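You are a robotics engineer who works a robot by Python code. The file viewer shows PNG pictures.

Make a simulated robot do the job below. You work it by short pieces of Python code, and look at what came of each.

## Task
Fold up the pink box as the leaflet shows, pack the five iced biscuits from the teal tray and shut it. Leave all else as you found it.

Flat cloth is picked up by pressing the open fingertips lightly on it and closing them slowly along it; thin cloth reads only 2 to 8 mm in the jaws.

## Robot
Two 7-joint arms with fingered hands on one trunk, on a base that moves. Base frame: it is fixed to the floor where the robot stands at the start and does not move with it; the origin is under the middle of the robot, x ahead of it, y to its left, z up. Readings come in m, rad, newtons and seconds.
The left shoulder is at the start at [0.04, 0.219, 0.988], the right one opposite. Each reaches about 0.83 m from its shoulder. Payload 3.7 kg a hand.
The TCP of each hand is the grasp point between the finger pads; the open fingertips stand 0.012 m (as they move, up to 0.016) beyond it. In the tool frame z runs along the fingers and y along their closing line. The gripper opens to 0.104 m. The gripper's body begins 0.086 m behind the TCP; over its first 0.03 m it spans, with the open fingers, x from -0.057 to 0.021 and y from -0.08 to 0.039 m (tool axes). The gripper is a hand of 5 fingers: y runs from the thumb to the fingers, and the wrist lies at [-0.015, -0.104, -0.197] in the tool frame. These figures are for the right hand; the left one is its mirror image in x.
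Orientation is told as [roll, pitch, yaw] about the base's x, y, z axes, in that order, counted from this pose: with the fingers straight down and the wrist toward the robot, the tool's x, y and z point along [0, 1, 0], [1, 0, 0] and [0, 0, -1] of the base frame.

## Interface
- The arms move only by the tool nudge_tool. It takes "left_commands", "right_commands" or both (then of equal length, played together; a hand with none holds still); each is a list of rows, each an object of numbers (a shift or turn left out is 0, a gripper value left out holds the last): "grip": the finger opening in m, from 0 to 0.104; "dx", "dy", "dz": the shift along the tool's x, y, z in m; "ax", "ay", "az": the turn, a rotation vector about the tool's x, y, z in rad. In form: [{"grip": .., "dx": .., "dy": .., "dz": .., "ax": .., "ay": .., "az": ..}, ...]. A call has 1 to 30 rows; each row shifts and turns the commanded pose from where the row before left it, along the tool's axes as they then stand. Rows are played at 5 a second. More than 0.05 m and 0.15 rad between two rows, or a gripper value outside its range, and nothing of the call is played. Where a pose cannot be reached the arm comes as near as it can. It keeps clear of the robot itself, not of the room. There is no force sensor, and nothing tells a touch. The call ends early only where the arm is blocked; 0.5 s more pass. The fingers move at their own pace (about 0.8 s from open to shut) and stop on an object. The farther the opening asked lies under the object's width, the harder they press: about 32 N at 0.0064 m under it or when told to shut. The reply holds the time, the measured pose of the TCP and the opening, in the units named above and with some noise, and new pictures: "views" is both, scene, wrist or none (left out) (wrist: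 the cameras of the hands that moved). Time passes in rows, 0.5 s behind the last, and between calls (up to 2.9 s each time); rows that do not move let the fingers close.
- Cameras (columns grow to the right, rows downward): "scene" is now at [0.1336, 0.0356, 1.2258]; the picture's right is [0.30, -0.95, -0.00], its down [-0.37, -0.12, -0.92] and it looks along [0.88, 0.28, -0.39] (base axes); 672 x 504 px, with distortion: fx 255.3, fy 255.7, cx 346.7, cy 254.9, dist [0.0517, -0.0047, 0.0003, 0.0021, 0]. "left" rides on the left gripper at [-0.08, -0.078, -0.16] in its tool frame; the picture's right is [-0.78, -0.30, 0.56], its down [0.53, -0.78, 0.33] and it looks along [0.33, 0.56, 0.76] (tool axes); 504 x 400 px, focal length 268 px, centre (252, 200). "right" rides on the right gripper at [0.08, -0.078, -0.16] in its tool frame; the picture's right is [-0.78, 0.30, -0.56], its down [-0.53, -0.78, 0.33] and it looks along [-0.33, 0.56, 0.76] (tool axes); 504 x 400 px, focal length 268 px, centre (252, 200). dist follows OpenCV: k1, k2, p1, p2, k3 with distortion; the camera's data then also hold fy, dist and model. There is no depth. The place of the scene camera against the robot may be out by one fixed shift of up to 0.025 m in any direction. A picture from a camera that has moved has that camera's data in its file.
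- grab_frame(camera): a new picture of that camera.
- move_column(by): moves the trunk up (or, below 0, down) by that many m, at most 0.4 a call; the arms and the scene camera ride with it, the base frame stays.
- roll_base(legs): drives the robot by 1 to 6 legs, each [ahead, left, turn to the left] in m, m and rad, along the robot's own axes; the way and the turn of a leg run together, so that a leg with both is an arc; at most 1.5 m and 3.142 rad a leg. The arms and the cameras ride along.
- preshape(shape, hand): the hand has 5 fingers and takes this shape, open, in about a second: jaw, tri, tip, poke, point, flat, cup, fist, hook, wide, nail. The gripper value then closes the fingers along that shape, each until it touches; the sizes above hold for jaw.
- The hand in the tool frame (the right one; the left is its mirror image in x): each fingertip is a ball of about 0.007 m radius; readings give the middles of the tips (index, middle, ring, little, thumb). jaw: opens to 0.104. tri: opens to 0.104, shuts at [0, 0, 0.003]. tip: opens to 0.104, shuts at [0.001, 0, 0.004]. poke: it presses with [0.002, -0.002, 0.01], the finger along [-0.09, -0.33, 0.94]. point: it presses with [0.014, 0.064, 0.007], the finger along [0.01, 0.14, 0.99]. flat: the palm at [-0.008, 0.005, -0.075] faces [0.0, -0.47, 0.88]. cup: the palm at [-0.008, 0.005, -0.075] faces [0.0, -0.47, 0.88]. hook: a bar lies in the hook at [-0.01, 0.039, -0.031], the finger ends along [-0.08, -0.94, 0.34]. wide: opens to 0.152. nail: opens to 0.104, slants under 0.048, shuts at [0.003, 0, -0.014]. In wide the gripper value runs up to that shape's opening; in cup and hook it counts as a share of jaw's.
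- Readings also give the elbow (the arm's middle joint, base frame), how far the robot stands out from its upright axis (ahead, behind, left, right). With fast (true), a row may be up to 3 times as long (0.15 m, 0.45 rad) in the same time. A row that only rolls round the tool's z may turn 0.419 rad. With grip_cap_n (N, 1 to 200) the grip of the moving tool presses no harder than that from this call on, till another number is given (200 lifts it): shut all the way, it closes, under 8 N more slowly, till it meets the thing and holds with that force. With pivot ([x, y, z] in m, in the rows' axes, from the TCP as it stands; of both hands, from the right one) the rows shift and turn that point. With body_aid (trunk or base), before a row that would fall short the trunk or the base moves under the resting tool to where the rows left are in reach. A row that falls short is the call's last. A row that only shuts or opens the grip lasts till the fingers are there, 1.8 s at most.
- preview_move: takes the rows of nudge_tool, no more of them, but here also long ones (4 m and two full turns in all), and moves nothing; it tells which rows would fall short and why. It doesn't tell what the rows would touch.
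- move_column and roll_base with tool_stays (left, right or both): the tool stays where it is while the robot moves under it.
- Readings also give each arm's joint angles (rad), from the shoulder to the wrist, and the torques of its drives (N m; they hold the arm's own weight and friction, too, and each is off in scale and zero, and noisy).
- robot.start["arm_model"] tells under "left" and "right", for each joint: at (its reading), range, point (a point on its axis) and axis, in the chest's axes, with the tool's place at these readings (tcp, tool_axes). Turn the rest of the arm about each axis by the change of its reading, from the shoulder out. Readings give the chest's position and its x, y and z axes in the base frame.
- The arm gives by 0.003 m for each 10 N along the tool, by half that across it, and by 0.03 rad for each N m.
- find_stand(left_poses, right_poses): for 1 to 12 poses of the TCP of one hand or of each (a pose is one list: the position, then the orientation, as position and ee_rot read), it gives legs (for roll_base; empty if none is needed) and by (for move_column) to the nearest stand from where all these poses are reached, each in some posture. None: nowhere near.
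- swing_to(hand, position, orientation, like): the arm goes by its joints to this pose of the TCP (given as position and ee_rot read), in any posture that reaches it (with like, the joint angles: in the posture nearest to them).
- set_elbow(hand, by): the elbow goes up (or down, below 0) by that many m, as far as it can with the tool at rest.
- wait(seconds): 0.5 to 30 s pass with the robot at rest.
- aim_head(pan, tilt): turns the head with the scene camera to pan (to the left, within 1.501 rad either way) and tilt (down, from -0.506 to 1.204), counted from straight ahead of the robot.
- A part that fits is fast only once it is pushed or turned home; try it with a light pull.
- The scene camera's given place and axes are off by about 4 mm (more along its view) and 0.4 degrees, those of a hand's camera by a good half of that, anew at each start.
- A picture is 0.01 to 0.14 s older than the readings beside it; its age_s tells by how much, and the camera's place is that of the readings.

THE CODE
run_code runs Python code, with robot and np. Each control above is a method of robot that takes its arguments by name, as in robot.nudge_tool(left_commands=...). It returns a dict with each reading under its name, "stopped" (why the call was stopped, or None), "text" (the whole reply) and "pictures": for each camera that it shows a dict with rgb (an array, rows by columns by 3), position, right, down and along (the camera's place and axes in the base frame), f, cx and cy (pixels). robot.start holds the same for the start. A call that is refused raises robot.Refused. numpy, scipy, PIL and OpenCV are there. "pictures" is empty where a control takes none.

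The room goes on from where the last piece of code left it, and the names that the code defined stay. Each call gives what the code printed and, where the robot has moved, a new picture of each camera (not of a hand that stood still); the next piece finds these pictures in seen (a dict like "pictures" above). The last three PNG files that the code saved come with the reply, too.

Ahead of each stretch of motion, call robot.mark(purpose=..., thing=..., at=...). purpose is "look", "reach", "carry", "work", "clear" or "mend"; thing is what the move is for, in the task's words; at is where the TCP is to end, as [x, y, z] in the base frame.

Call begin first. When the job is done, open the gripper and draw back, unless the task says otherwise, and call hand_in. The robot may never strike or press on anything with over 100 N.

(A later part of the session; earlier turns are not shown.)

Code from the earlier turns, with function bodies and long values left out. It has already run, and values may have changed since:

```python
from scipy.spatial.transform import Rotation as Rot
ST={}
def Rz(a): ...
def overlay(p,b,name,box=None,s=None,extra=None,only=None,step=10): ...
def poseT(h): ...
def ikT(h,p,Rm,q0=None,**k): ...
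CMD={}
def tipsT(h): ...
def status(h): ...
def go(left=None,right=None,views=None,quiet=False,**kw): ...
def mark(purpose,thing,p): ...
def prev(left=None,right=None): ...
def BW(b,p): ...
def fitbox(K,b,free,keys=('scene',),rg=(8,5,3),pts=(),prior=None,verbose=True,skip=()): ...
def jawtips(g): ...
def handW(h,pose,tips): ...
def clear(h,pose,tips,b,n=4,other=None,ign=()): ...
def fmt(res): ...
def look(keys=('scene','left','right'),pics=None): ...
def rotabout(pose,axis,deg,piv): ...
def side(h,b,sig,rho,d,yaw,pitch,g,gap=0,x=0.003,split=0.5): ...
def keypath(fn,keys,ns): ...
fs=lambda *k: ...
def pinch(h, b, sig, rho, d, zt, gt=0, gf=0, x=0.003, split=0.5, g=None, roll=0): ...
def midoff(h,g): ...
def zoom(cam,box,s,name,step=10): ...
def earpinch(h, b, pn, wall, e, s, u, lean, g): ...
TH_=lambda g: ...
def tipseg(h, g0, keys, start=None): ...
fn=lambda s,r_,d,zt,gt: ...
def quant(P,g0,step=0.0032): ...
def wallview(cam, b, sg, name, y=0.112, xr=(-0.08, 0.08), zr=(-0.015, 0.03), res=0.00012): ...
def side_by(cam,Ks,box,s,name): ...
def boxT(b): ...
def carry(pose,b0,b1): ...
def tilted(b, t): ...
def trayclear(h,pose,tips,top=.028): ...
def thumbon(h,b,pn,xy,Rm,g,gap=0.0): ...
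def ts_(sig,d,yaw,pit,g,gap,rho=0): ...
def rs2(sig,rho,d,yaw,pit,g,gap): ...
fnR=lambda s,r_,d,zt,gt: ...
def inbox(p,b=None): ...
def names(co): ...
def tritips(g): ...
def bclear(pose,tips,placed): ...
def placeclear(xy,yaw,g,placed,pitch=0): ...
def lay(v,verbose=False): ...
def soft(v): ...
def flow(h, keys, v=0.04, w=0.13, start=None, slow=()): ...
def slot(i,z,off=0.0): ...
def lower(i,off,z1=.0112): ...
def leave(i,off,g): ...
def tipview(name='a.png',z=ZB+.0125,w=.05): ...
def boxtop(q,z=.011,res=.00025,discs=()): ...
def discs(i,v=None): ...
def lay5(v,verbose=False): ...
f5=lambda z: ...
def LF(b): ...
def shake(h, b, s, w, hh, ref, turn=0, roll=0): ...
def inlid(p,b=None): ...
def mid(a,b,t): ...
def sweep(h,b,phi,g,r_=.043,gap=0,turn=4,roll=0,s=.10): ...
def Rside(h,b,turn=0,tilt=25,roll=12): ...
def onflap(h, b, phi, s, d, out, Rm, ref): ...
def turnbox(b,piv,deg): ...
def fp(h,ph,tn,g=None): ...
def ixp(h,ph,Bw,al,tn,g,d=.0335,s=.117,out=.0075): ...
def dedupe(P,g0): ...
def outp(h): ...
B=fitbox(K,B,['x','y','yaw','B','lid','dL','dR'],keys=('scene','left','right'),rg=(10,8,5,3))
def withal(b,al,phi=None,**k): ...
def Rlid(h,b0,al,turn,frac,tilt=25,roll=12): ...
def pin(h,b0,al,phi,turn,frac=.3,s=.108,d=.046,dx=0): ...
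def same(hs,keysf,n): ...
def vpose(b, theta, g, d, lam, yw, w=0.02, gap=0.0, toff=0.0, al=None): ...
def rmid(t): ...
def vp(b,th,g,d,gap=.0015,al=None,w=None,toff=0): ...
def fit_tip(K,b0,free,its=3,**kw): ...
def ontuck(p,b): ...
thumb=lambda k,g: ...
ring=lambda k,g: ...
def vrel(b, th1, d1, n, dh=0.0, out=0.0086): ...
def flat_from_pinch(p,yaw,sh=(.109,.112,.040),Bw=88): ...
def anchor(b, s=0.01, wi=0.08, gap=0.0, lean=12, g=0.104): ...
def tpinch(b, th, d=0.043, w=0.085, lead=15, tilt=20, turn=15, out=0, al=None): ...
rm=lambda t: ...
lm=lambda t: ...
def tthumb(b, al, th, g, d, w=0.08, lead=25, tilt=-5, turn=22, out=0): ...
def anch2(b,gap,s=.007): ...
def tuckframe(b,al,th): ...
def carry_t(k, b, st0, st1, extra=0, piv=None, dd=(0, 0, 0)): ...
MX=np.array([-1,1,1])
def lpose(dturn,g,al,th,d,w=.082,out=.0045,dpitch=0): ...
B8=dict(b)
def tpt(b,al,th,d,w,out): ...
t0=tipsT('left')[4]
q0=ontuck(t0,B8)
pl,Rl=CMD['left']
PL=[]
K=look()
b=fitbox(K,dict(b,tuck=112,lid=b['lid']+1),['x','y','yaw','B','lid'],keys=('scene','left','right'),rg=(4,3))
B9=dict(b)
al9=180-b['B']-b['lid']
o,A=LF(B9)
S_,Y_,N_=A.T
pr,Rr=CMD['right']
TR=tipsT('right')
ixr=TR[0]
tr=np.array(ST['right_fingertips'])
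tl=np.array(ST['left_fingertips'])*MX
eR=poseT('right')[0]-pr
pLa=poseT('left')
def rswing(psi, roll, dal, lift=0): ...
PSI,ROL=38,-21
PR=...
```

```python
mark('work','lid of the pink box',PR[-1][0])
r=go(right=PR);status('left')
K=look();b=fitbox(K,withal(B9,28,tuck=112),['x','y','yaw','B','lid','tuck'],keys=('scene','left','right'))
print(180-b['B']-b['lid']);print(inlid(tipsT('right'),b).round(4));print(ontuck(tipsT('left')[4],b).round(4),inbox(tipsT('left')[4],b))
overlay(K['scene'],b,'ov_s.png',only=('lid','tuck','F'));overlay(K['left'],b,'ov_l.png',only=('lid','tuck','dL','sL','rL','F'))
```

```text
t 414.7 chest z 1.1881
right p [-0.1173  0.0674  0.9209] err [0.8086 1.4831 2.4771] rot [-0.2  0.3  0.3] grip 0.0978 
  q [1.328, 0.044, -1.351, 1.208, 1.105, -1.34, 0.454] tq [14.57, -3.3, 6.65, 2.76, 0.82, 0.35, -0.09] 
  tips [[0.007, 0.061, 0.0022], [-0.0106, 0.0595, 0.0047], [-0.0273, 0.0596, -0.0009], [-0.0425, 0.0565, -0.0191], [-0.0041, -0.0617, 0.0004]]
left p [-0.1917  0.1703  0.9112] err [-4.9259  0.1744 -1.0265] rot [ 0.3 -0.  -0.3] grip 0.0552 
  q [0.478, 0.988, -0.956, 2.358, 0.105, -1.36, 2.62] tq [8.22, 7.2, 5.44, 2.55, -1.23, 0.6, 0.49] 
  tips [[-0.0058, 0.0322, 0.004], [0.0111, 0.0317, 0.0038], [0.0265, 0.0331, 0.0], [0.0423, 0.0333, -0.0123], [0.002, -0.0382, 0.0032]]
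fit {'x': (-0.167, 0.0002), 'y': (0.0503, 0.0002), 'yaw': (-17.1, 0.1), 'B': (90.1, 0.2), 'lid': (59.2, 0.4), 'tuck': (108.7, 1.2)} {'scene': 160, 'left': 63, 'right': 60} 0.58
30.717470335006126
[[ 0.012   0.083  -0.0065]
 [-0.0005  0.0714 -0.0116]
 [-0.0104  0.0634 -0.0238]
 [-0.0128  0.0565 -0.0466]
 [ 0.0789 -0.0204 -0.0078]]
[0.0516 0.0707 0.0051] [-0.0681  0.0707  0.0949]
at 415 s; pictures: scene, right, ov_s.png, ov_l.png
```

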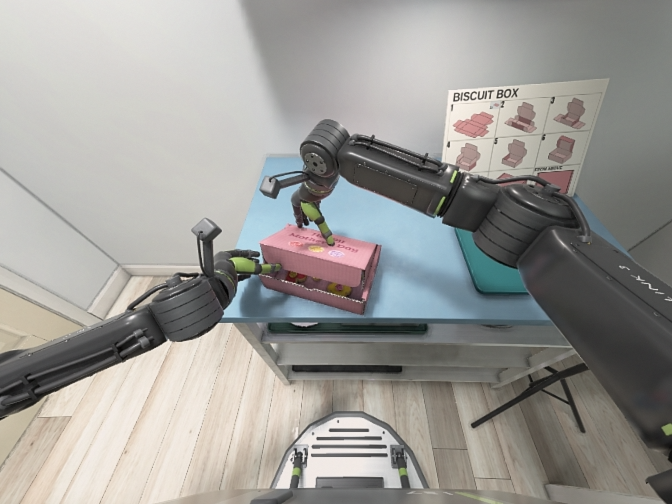

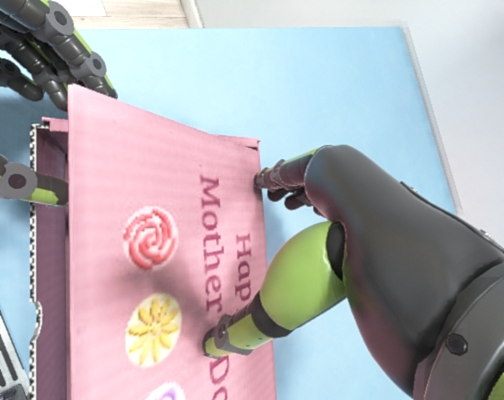

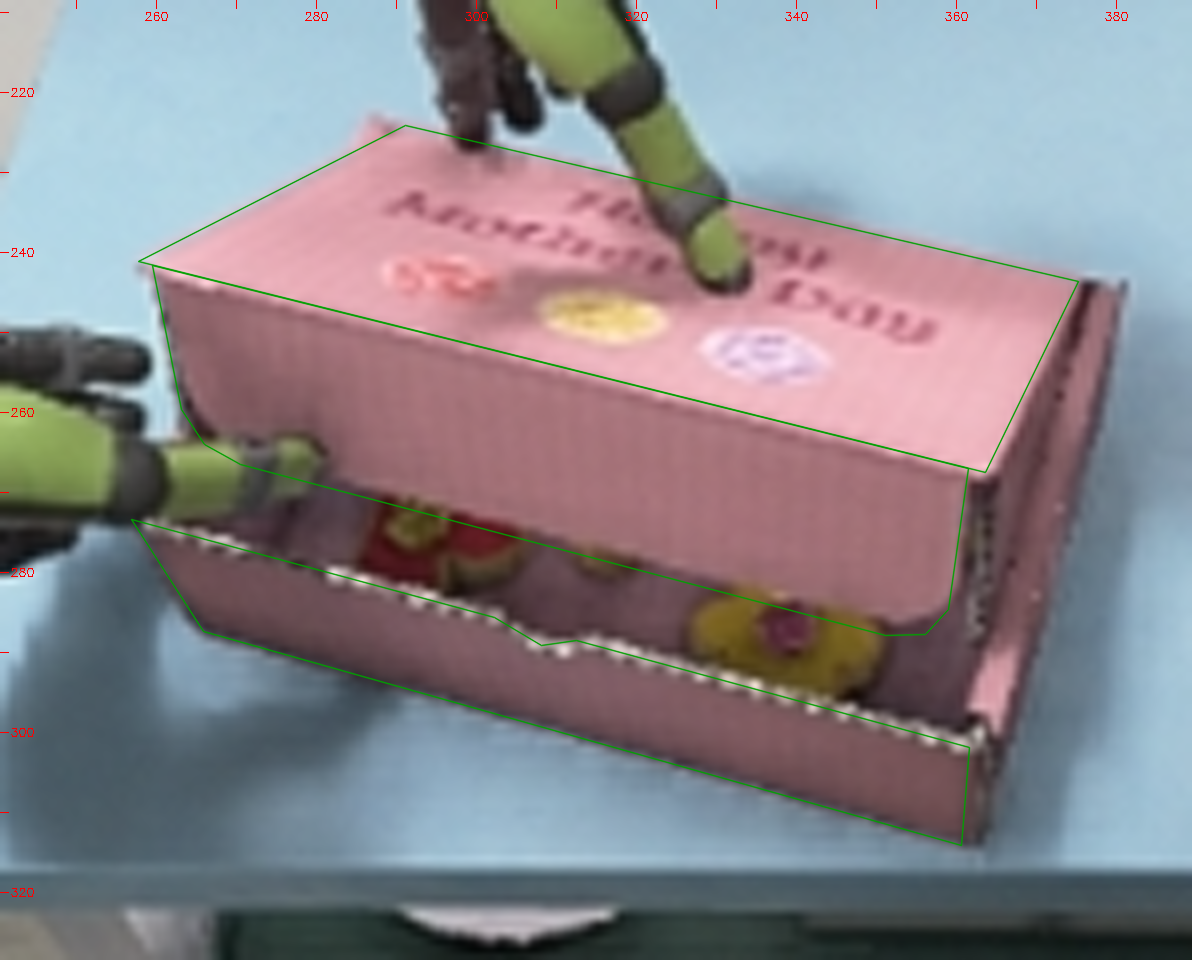

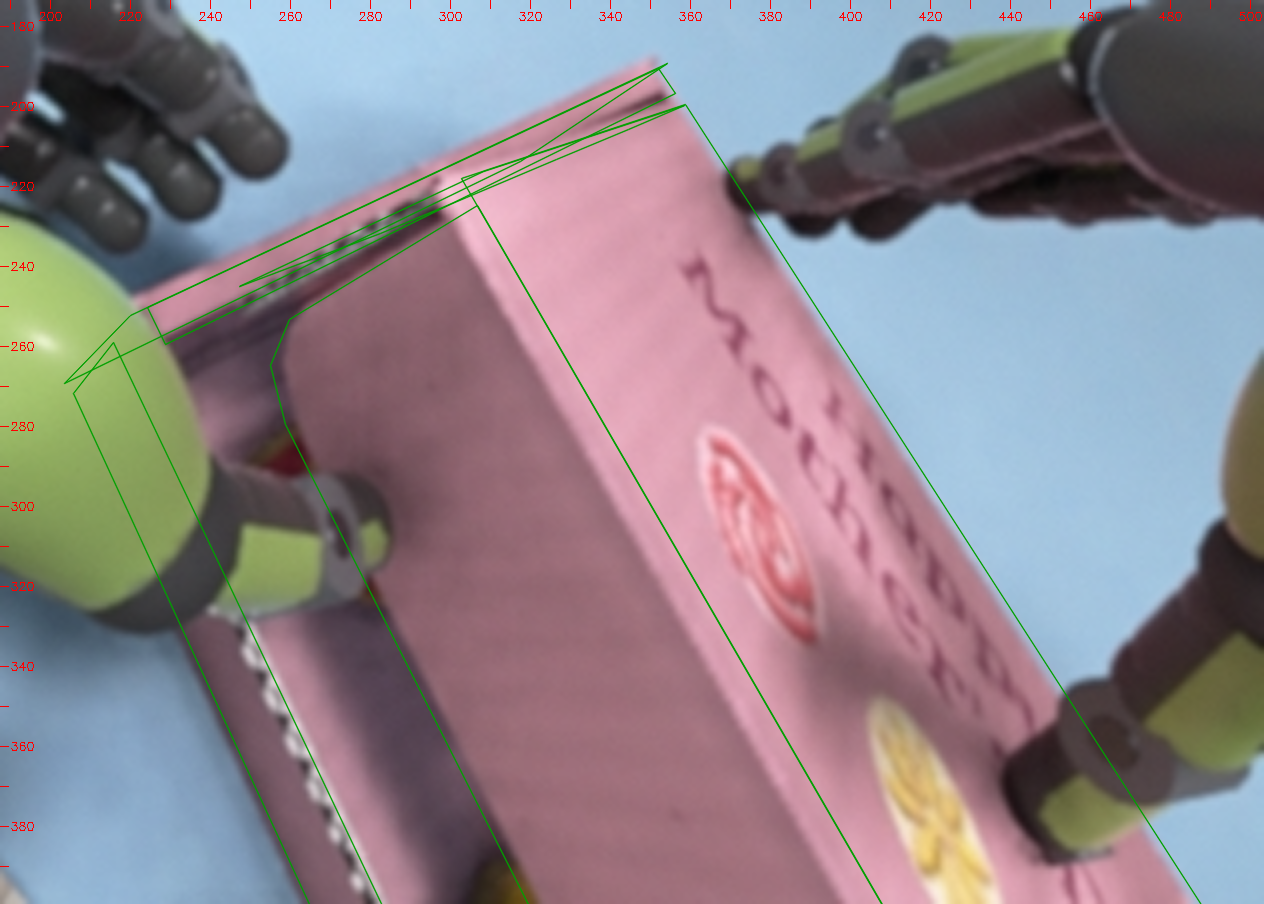

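```python
B.update(b);B10=dict(b);al10=180-b['B']-b['lid']
def rdown(b,k,dal,dp=(0,0,0)):
    o,A=LF(b);H=Rot.from_rotvec(np.cross(A[:,0],A[:,2])*np.radians(dal)).as_matrix();return (o+H@(k[0]-o)+np.array(dp),H@k[1],None)
kr=(CMD['right'][0].copy(),CMD['right'][1].copy());pl,Rl=CMD['left'];t0=tipsT('left')[4];t1=BW(B10,(-.0738,.0707,.0825))
PR=[rdown(B10,kr,d) for d in(2.5,5,7.5,10,12.5)];PL=[(pl+(t1-t0)*u,Rl,None) for u in(.1,.3,.55,.8,1)]
eL=poseT('left')[0]-pl;tl=np.array(ST['left_fingertips'])*MX
bb=withal(B10,19,tuck=109)
print(fmt(clear('left',(PL[-1][0]+eL,Rl),tl,bb,5,other=handW('right',PR[-1],tr),ign=[('tip4','tuck')])))
print(fmt(clear('right',PR[-1],tr,bb,1,other=handW('left',PL[-1],tl),ign=[('.*','(?!other).*')])))
mark('work','lid of the pink box',PR[-1][0])
r=go(left=PL,right=PR)
K=look();b=fitbox(K,bb,['x','y','yaw','B','lid'],keys=('scene','left','right'))
print(180-b['B']-b['lid']);print(inlid(tipsT('right'),b).round(4)[[0,4]]);print(ontuck(tipsT('left')[4],b).round(4),inbox(tipsT('left')[4],b))
overlay(K['scene'],b,'ov_s.png',only=('lid','tuck','F'));zoom('left',(180,160,420,400),4,'z1.png');zoom('scene',(250,215,390,325),8,'z2.png')
```

```text
tip1/sL 7  thumb/tuck 7  tip0/sL 8  tip0/rL 8  tip4/F 9
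cam/other-cam 27
t 416.6 chest z 1.1872
left p [-0.1969  0.1726  0.8984] err [-4.6858  0.8511 -1.3956] rot [ 0.3 -0.  -0.3] grip 0.0552 
  q [0.438, 0.998, -0.969, 2.349, 0.063, -1.33, 2.635] tq [8.39, 6.89, 6.28, 2.6, -1.57, 0.48, 0.62] 
  tips [[-0.0058, 0.0322, 0.004], [0.0111, 0.0317, 0.0038], [0.0265, 0.0331, 0.0], [0.0423, 0.0333, -0.0123], [0.0001, -0.0402, 0.003]]
right p [-0.1232  0.0695  0.9136] err [-0.1437  2.0319  3.2327] rot [-0.2  0.6  0.3] grip 0.0946 
  q [1.325, 0.066, -1.447, 1.395, 0.876, -1.335, 0.632] tq [12.71, -1.86, 5.74, 2.19, 0.41, 0.31, -0.14] 
  tips [[0.0062, 0.06, 0.0019], [-0.0106, 0.0595, 0.0047], [-0.0273, 0.0596, -0.0009], [-0.0425, 0.0565, -0.0191], [0.0007, -0.0578, 0.0021]]
fit {'x': (-0.1659, 0.0002), 'y': (0.0524, 0.0002), 'yaw': (-19.0, 0.1), 'B': (90.0, 0.3), 'lid': (73.3, 0.4)} {'scene': 142, 'left': 64, 'right': 57} 0.55
16.685930939504388
[[ 0.0158  0.0819 -0.0068]
 [ 0.0798 -0.0172 -0.0072]]
[0.0262 0.0647 0.0099] [-0.0759  0.0647  0.0842]
at 417 s; pictures: scene, right, left, ov_s.png, z1.png, z2.png
```

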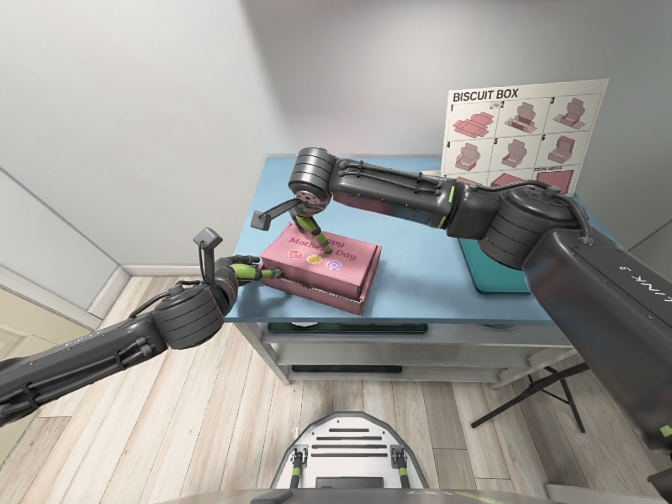

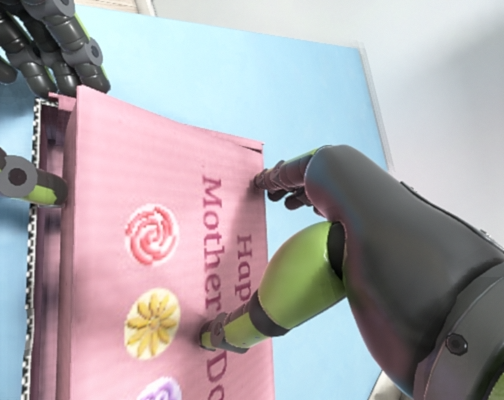

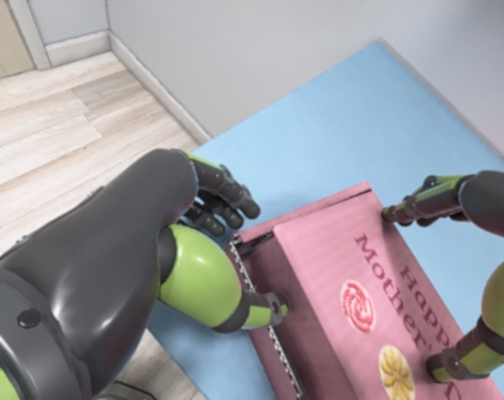

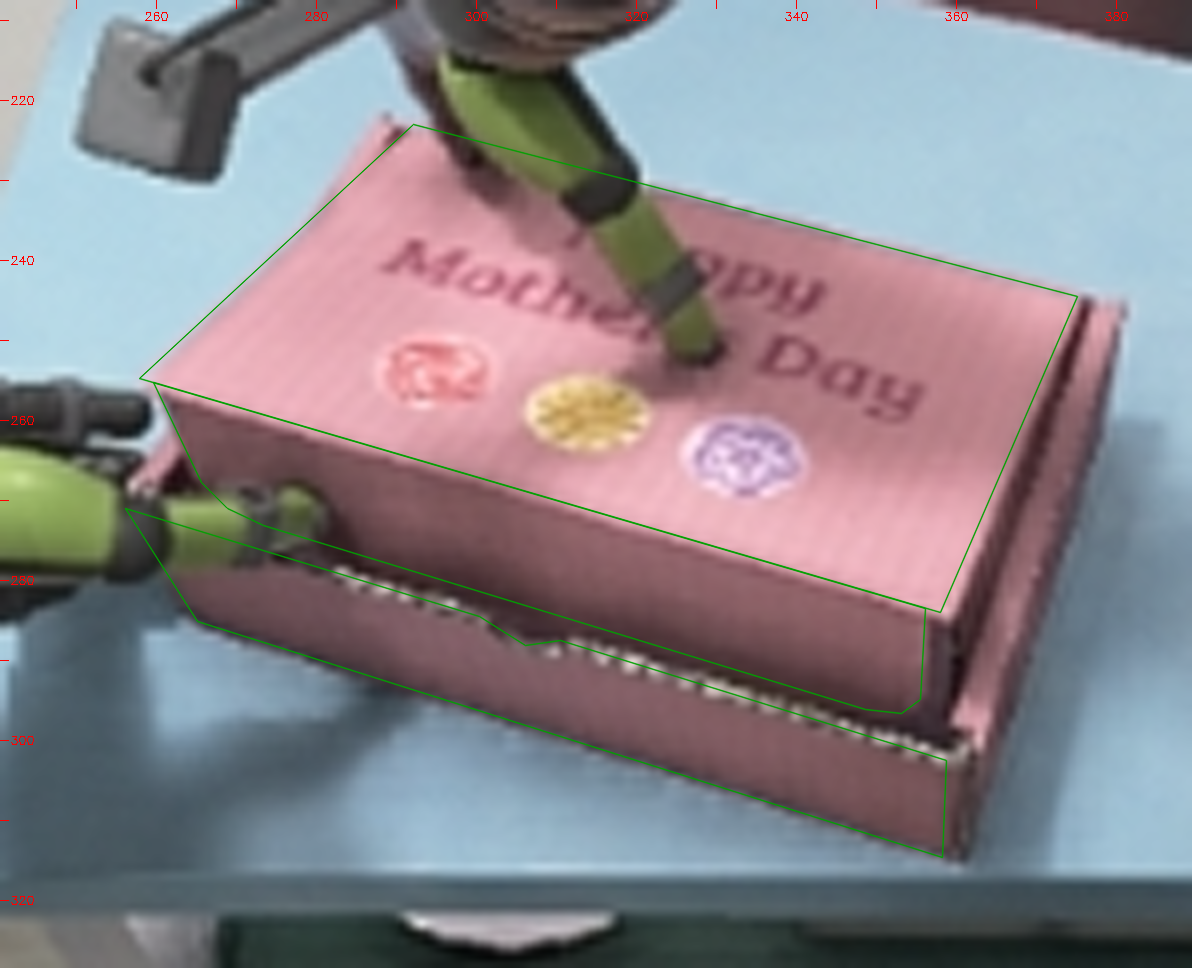

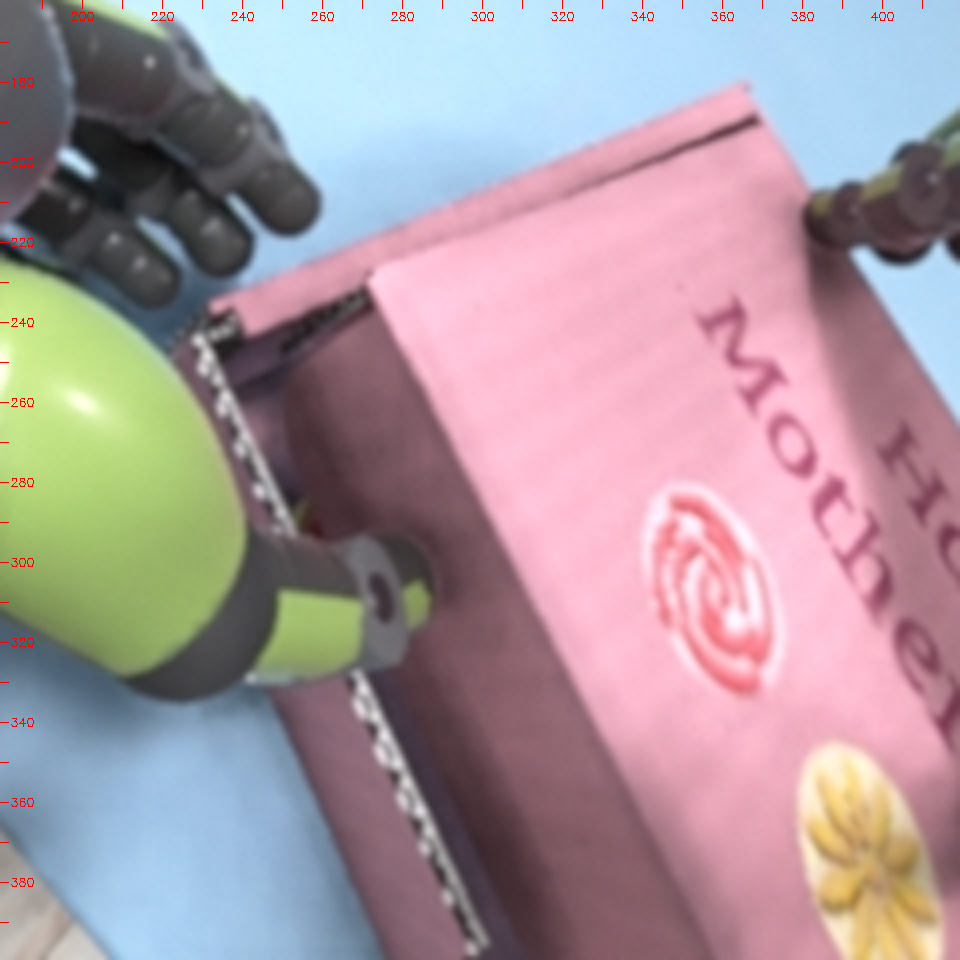

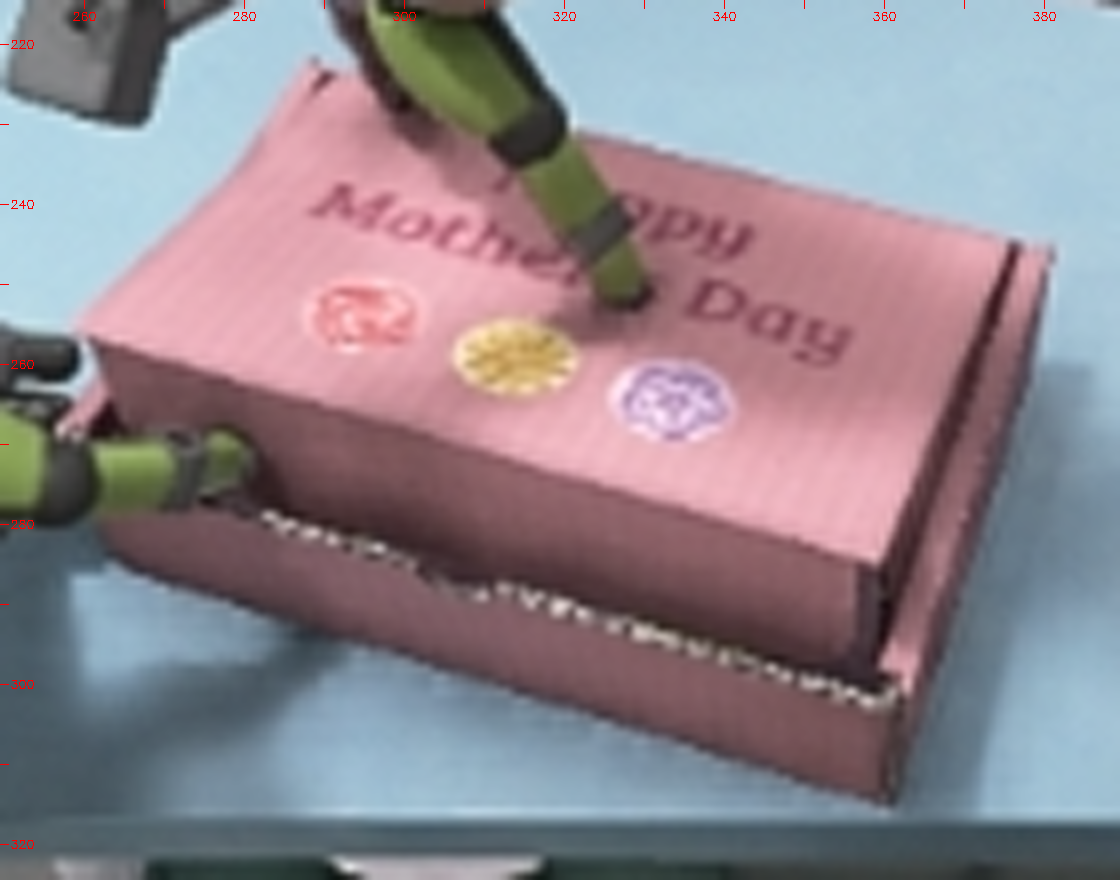

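```python
B.update(b);B11=dict(b,tuck=100);al11=180-b['B']-b['lid']
kr=(CMD['right'][0].copy(),CMD['right'][1].copy());pl,Rl=CMD['left'];Rb=Rz(B11['yaw'])
offs=[(-.010,.001,.007),(-.020,.010,.018),(-.028,.032,.030),(-.032,.062,.040),(-.034,.092,.046),(-.035,.112,.050),(-.035,.120,.051),(-.035,.120,.051)]
PL=[(pl+Rb@np.array(o_),Rl,None) for o_ in offs]
dals=[0,.5,3,6.5,10,13,15.5,17.5]
PR=[rdown(B11,kr,d,Rb@np.array([.004*d/17.5,0,0])) for d in dals]
for kl,k,d in zip(PL,PR,dals):
    bb=withal(B11,al11-d)
    print(d,'L',fmt(clear('left',kl,jawtips(.05),bb,2)),'| R',fmt(clear('right',k,tr,bb,1,other=handW('left',kl,jawtips(.05)),ign=[('.*','(?!other).*')])),fmt(clear('right',k,tr,bb,2,ign=[('tip[04]|f0|thumb','.*')])))
print(PL[-1][0]);prev(PL,PR)
```

```text
0 L tip4/tuck 1  tip1/sL 5 | R cam/other-cam 37 tip1/lid 0  tip1/B 1
0.5 L tip4/tuck 12  tip1/sL 15 | R cam/other-cam 52 tip1/lid 0  tip1/B 1
3 L tip4/tuck 22  tip4/lid 22 | R cam/other-cam 74 tip1/lid 1  tip1/B 1
6.5 L tip4/lid 41  tip4/tuck 43 | R cam/other-thumb 87 tip1/lid 1  tip1/B 1
10 L tip4/lid 69  tip4/sL 71 | R cam/other-thumb 104 tip1/lid 1  tip1/B 1
13 L tip4/sL 87  tip4/rL 88 | R cam/other-thumb 118 tip1/lid 1  tip1/B 1
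15.5 L tip4/sL 93  tip4/rL 94 | R cam/other-thumb 124 tip1/lid 1  tip1/B 1
17.5 L tip4/sL 93  tip4/rL 94 | R cam/other-thumb 123 tip1/lid 1  tip1/B 1
[-0.1862  0.2966  0.9508]
every row is in reach
left fingertips at the last pose, as now bent (base frame): [[0.533, 0.394, 0.944], [0.522, 0.394, 0.931], [0.509, 0.397, 0.921], [0.492, 0.403, 0.917], [0.507, 0.33, 0.959]]
right fingertips at the last pose, as now bent (base frame): [[0.671, 0.209, 0.894], [0.682, 0.197, 0.9], [0.691, 0.188, 0.91], [0.694, 0.181, 0.934], [0.597, 0.117, 0.894]]
at 419 s; pictures: scene
```

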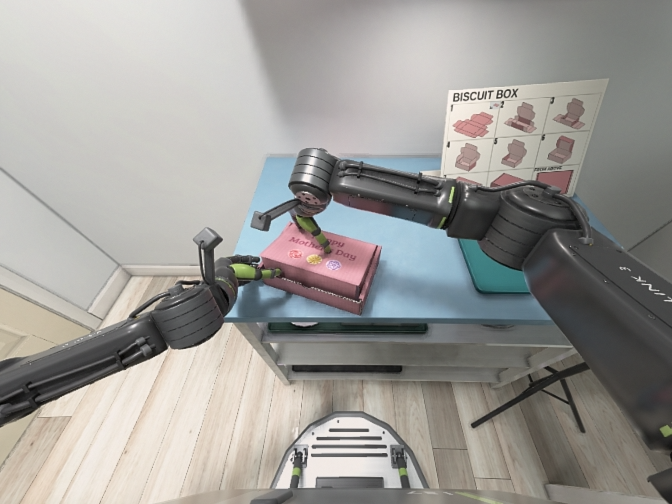

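```python
offs=[(-.010,.001,.007),(-.020,.010,.018),(-.028,.030,.030),(-.032,.055,.040),(-.034,.075,.046),(-.035,.087,.049),(-.035,.092,.05),(-.035,.092,.05)]
PL=[(pl+Rb@np.array(o_),Rl,None) for o_ in offs]
mark('work','lid of the pink box',PR[-1][0])
r=go(left=PL,right=PR)
K=look();b=fitbox(K,withal(B11,1,tuck=88),['x','y','yaw','B','lid'],keys=('scene','left','right'))
print(180-b['B']-b['lid']);print(inbox(tipsT('right'),b).round(4))
zoom('left',(240,130,504,400),4,'z1.png');zoom('scene',(245,210,395,330),7,'z2.png');zoom('right',(20,80,300,400),3,'z3.png')
```

```text
t 421.1 chest z 1.1879
left p [-0.1983  0.2707  0.95  ] err [-3.0185  0.5685  0.2044] rot [ 0.  -0.1  0.1] grip 0.0502 
  q [0.398, 1.429, -0.792, 2.384, 0.332, -1.016, 2.681] tq [5.76, 10.22, 5.51, 0.86, -0.87, -0.04, 0.29] 
  tips [[-0.0058, 0.0322, 0.004], [0.0111, 0.0317, 0.0038], [0.0265, 0.0331, 0.0], [0.0423, 0.0333, -0.0123], [-0.0002, -0.0326, 0.0037]]
right p [-0.1254  0.0692  0.8999] err [-2.1755  1.7001  2.7462] rot [-0.5  0.2  0.1] grip 0.094 
  q [1.306, 0.04, -1.606, 1.534, 0.527, -1.4, 0.833] tq [13.44, -0.65, 6.13, 0.37, -0.34, 0.14, -0.3] 
  tips [[0.0074, 0.0606, 0.0013], [-0.0106, 0.0595, 0.0047], [-0.0273, 0.0596, -0.0009], [-0.0425, 0.0565, -0.0191], [0.0007, -0.0578, 0.0021]]
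fit {'x': (-0.1649, 0.0002), 'y': (0.0522, 0.0002), 'yaw': (-20.1, 0.1), 'B': (89.1, 0.5), 'lid': (89.0, 18.0)} {'scene': 88, 'left': 52, 'right': 74} 0.47
1.8846781915772652
[[ 0.0603  0.0832  0.0745]
 [ 0.0743  0.0723  0.079 ]
 [ 0.0847  0.0649  0.0912]
 [ 0.0876  0.0585  0.114 ]
 [-0.0011 -0.0182  0.0736]]
at 421 s; pictures: scene, right, left, z1.png, z2.png, z3.png
```

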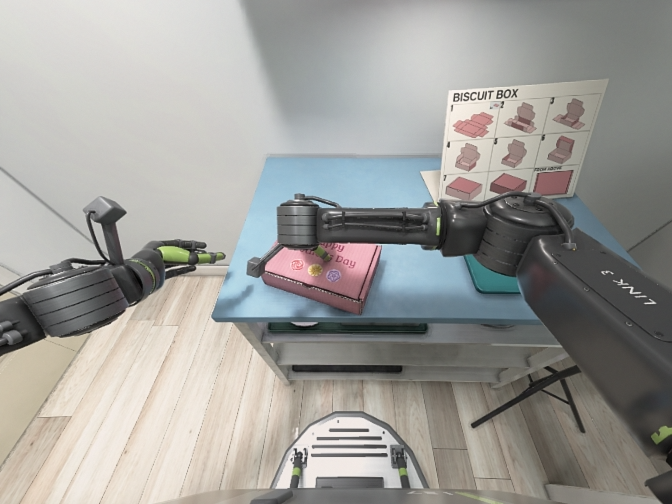

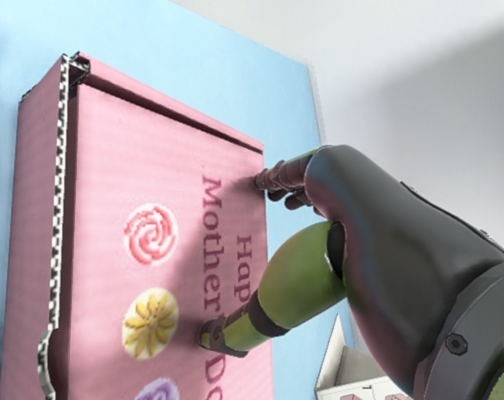

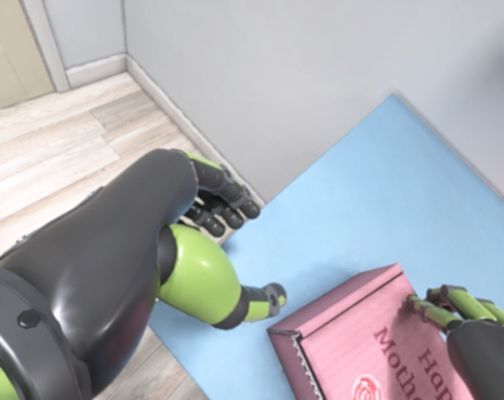

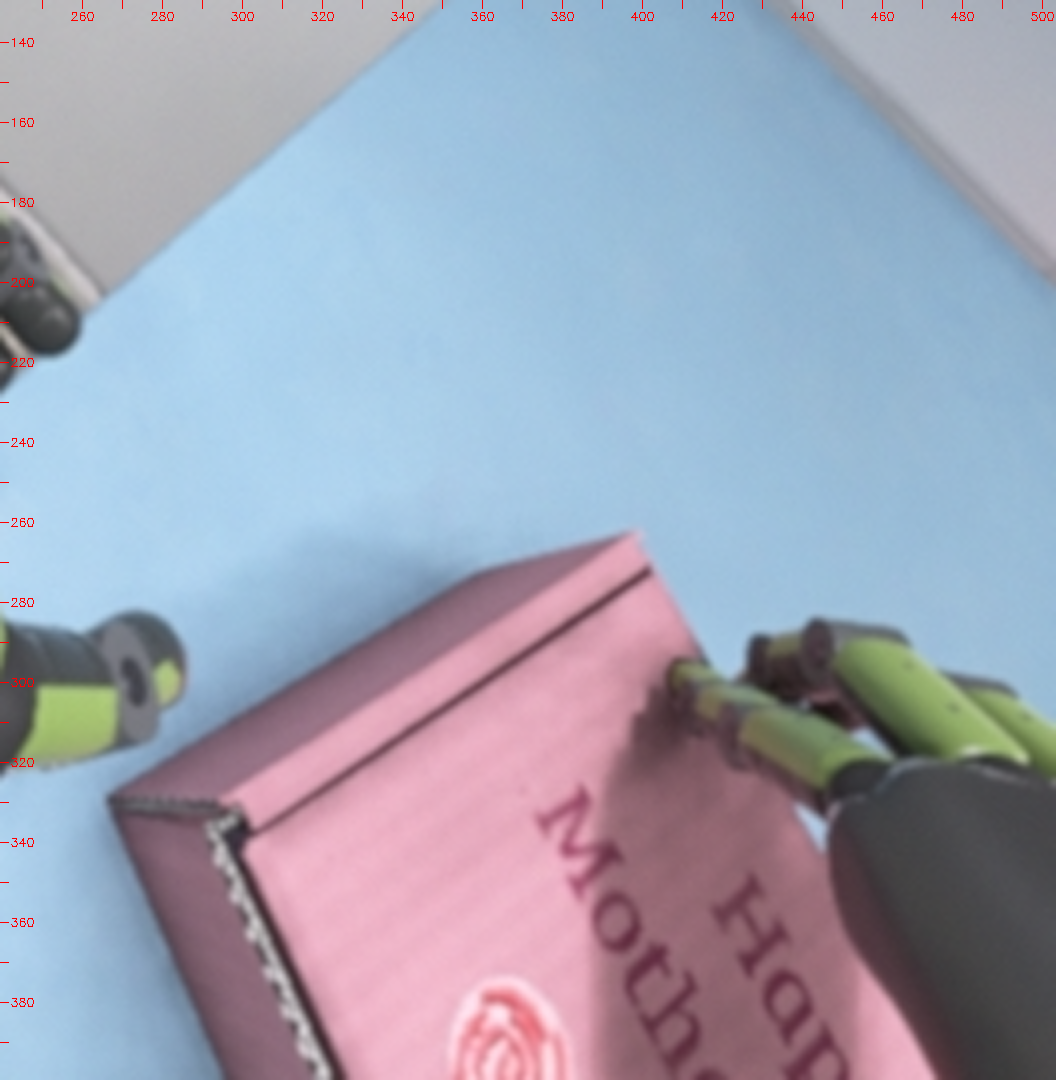

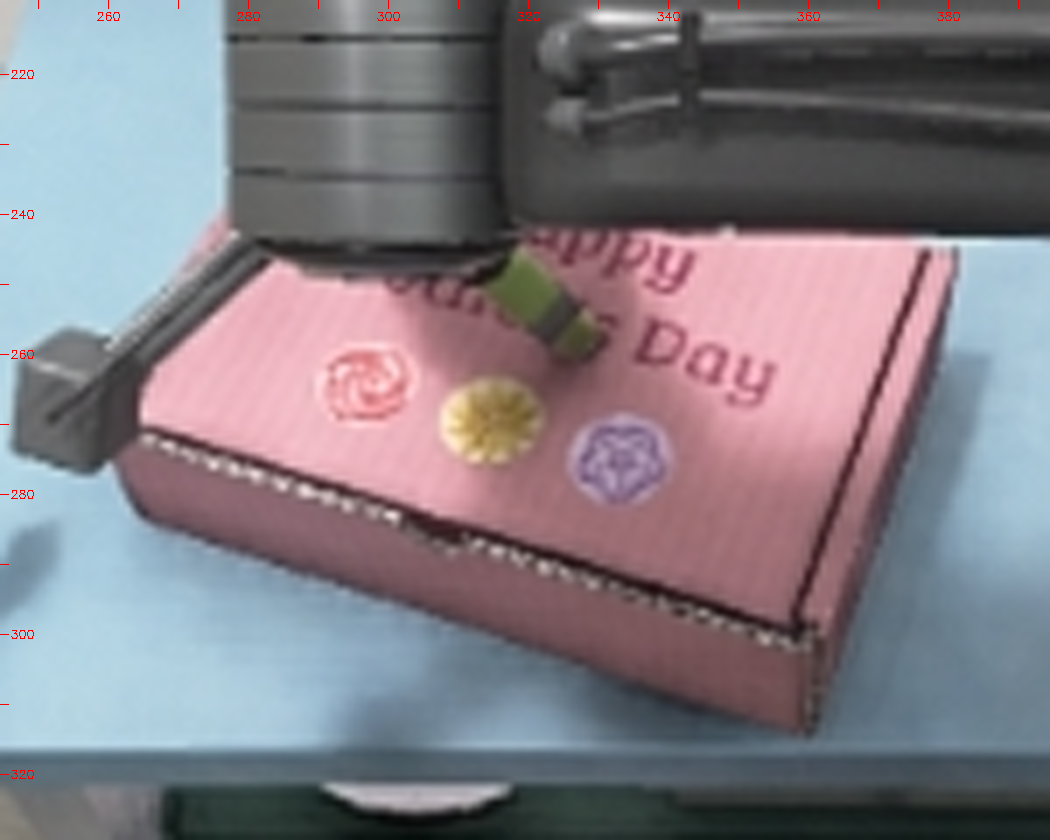

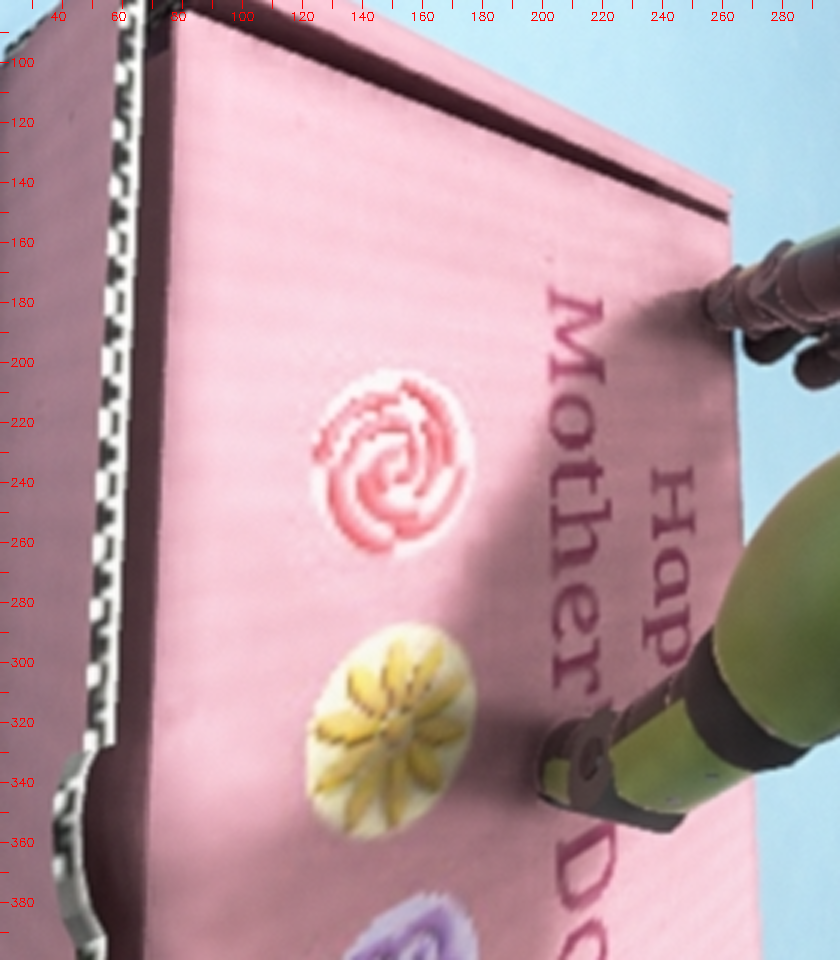

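```python
B.update(b);pr,Rr=CMD['right']
PR=[(pr+np.array(o_),Rr,None) for o_ in((0,0,.004),(-.001,-.001,.012),(-.003,-.005,.026),(-.006,-.012,.04))]
mark('clear','lid of the pink box',PR[-1][0])
r=go(right=PR)
K=look()
zoom('left',(240,130,504,400),4,'z1.png');zoom('scene',(245,210,395,330),7,'z2.png');zoom('right',(20,40,330,400),3,'z3.png')
```

```text
t 422.7 chest z 1.1882
right p [-0.1287  0.0566  0.9367] err [ 0.4864  1.031  -0.4538] rot [-0.3  0.2  0.2] grip 0.1041 
  q [1.367, 0.093, -1.567, 1.635, 0.583, -1.461, 0.824] tq [15.9, -1.82, 8.75, 1.33, -0.85, 0.15, -0.35] 
  tips [[0.0059, 0.0585, 0.0027], [-0.0106, 0.0595, 0.0047], [-0.0273, 0.0596, -0.0009], [-0.0425, 0.0565, -0.0191], [-0.0003, -0.059, 0.0015]]
at 423 s; pictures: scene, right, z1.png, z2.png, z3.png
```

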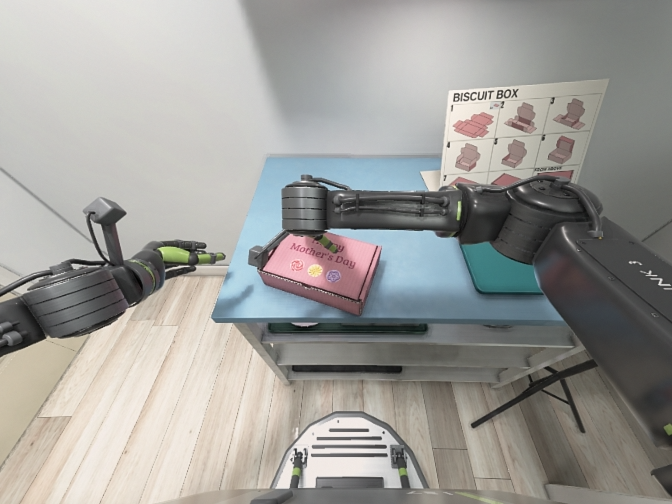

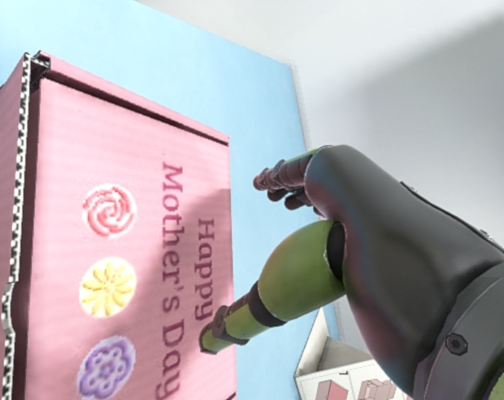

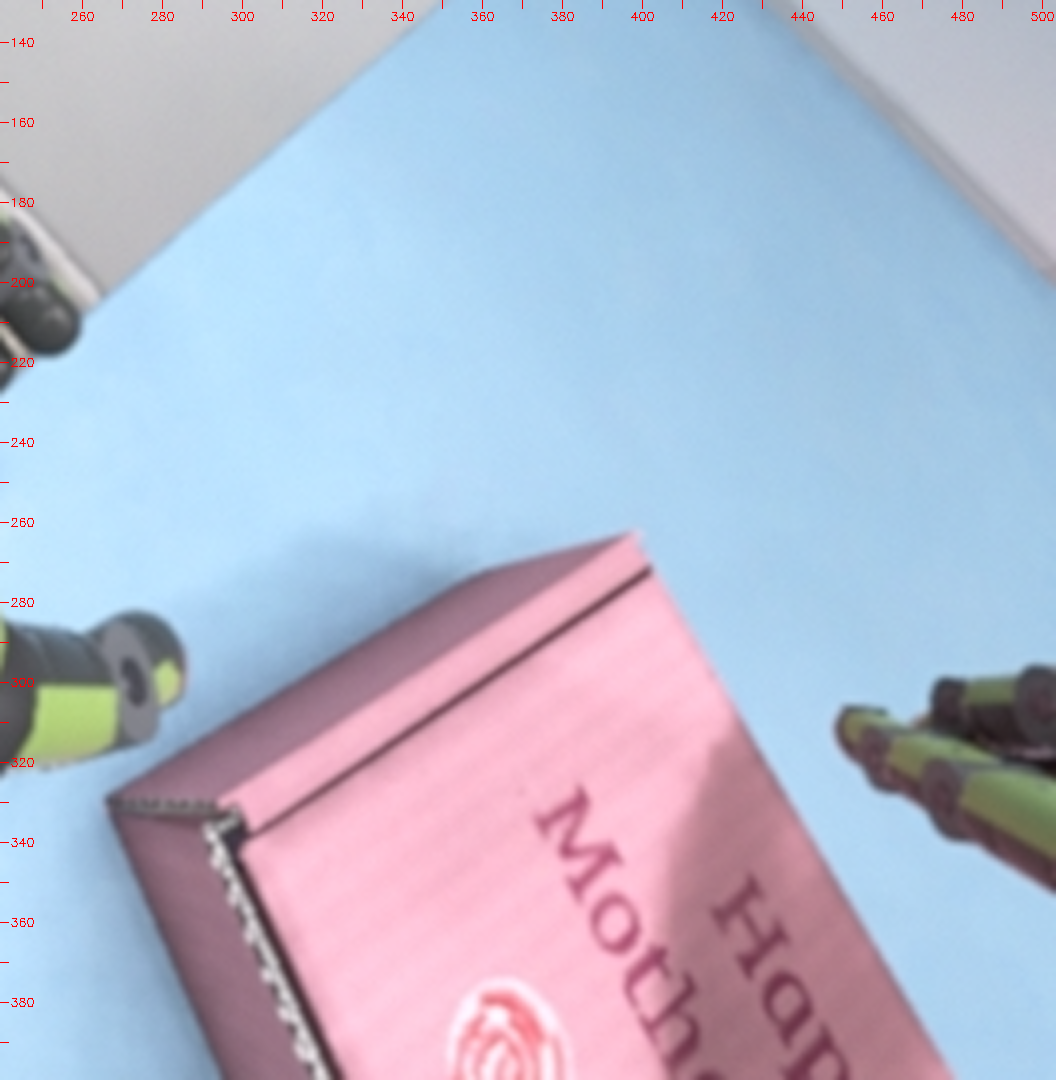

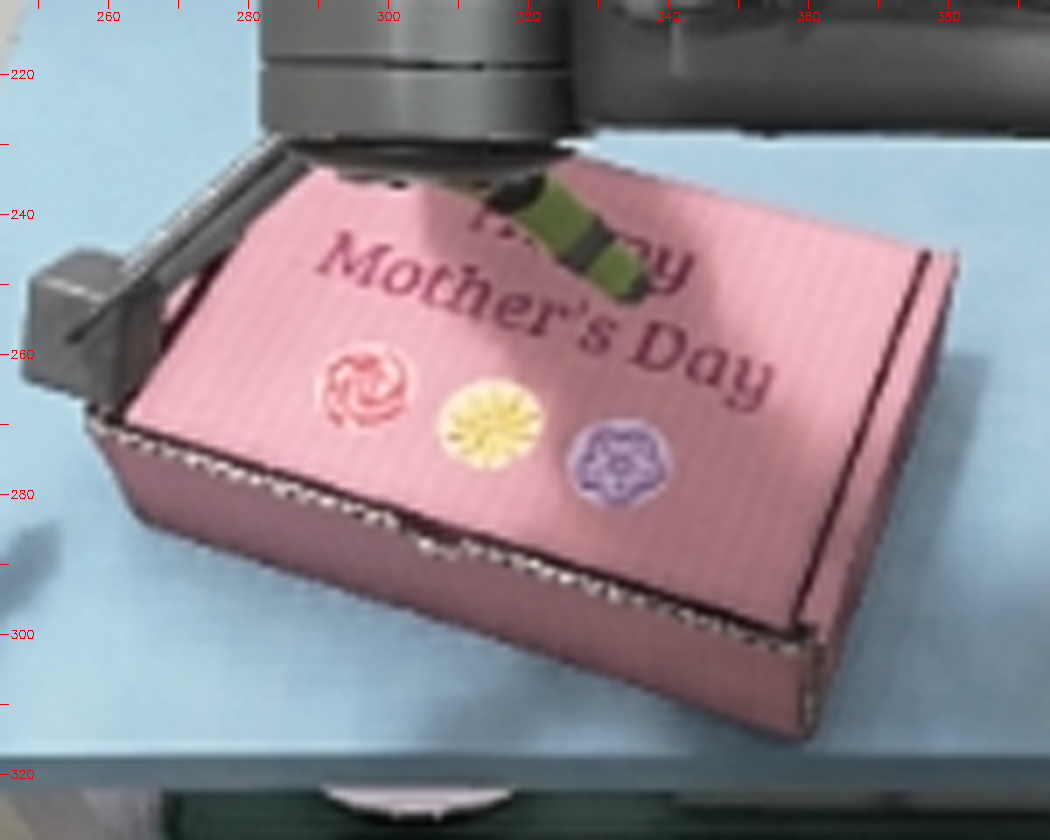

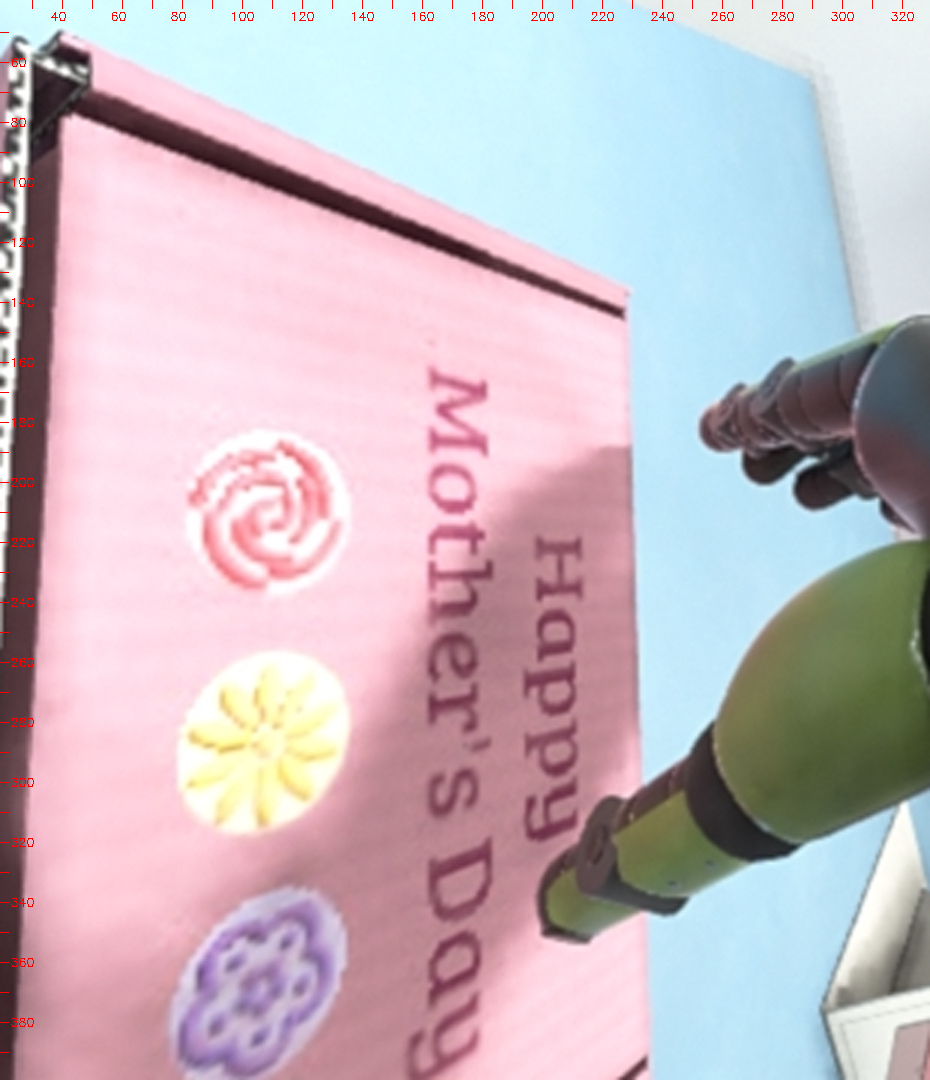

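```python
pr,Rr=CMD['right'];pl,Rl=CMD['left']
PR=flow('right',[(pr+[-.012,-.05,.045],Rr,None),(pr+[-.04,-.19,.085],Rr,None)],v=.036)
n=len(PR);PL=[(pl+np.array([.0,.06,.04])*(i+1)/n,Rl,.1 if i==1 else None) for i in range(n)]
prev(PL,PR)
mark('clear','pink box',PR[-1][0])
r=go(left=PL,right=PR)
K0=K;K=look()
zoom('scene',(245,205,395,330),7,'z2.png');zoom('scene',(410,70,640,310),4,'z1.png')
```

```text
every row is in reach
left fingertips at the last pose, as now bent (base frame): [[0.516, 0.424, 0.983], [0.505, 0.425, 0.97], [0.492, 0.427, 0.96], [0.475, 0.433, 0.955], [0.491, 0.365, 0.996]]
right fingertips at the last pose, as now bent (base frame): [[0.674, 0.001, 1.019], [0.685, -0.01, 1.025], [0.695, -0.018, 1.036], [0.697, -0.025, 1.059], [0.601, -0.092, 1.019]]
t 424.6 chest z 1.1845
left p [-0.197   0.3306  0.9893] err [-1.7199  0.4056 -0.4956] rot [0.1 0.  0.1] grip 0.0965 
  q [0.419, 1.726, -0.754, 2.33, 0.534, -0.731, 2.667] tq [3.95, 11.23, 5.77, -0.73, -0.75, -0.04, 0.31] 
  tips [[-0.0056, 0.0568, 0.0027], [0.011, 0.0559, 0.0043], [0.0272, 0.0572, -0.0007], [0.043, 0.0549, -0.0181], [-0.0001, -0.0578, 0.0021]]
right p [-0.1701 -0.1322  1.0225] err [-0.9299  2.2535  0.3462] rot [-0.3  0.   0.1] grip 0.1041 
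  q [1.485, 0.712, -1.398, 2.192, 0.819, -1.508, 0.681] tq [14.12, -0.39, 8.2, 0.02, -0.81, 0.29, -0.27] 
  tips [[0.0059, 0.0585, 0.0027], [-0.0106, 0.0595, 0.0047], [-0.0273, 0.0596, -0.0009], [-0.0425, 0.0565, -0.0191], [-0.0003, -0.059, 0.0015]]
at 425 s; pictures: scene, right, left, z2.png, z1.png
```

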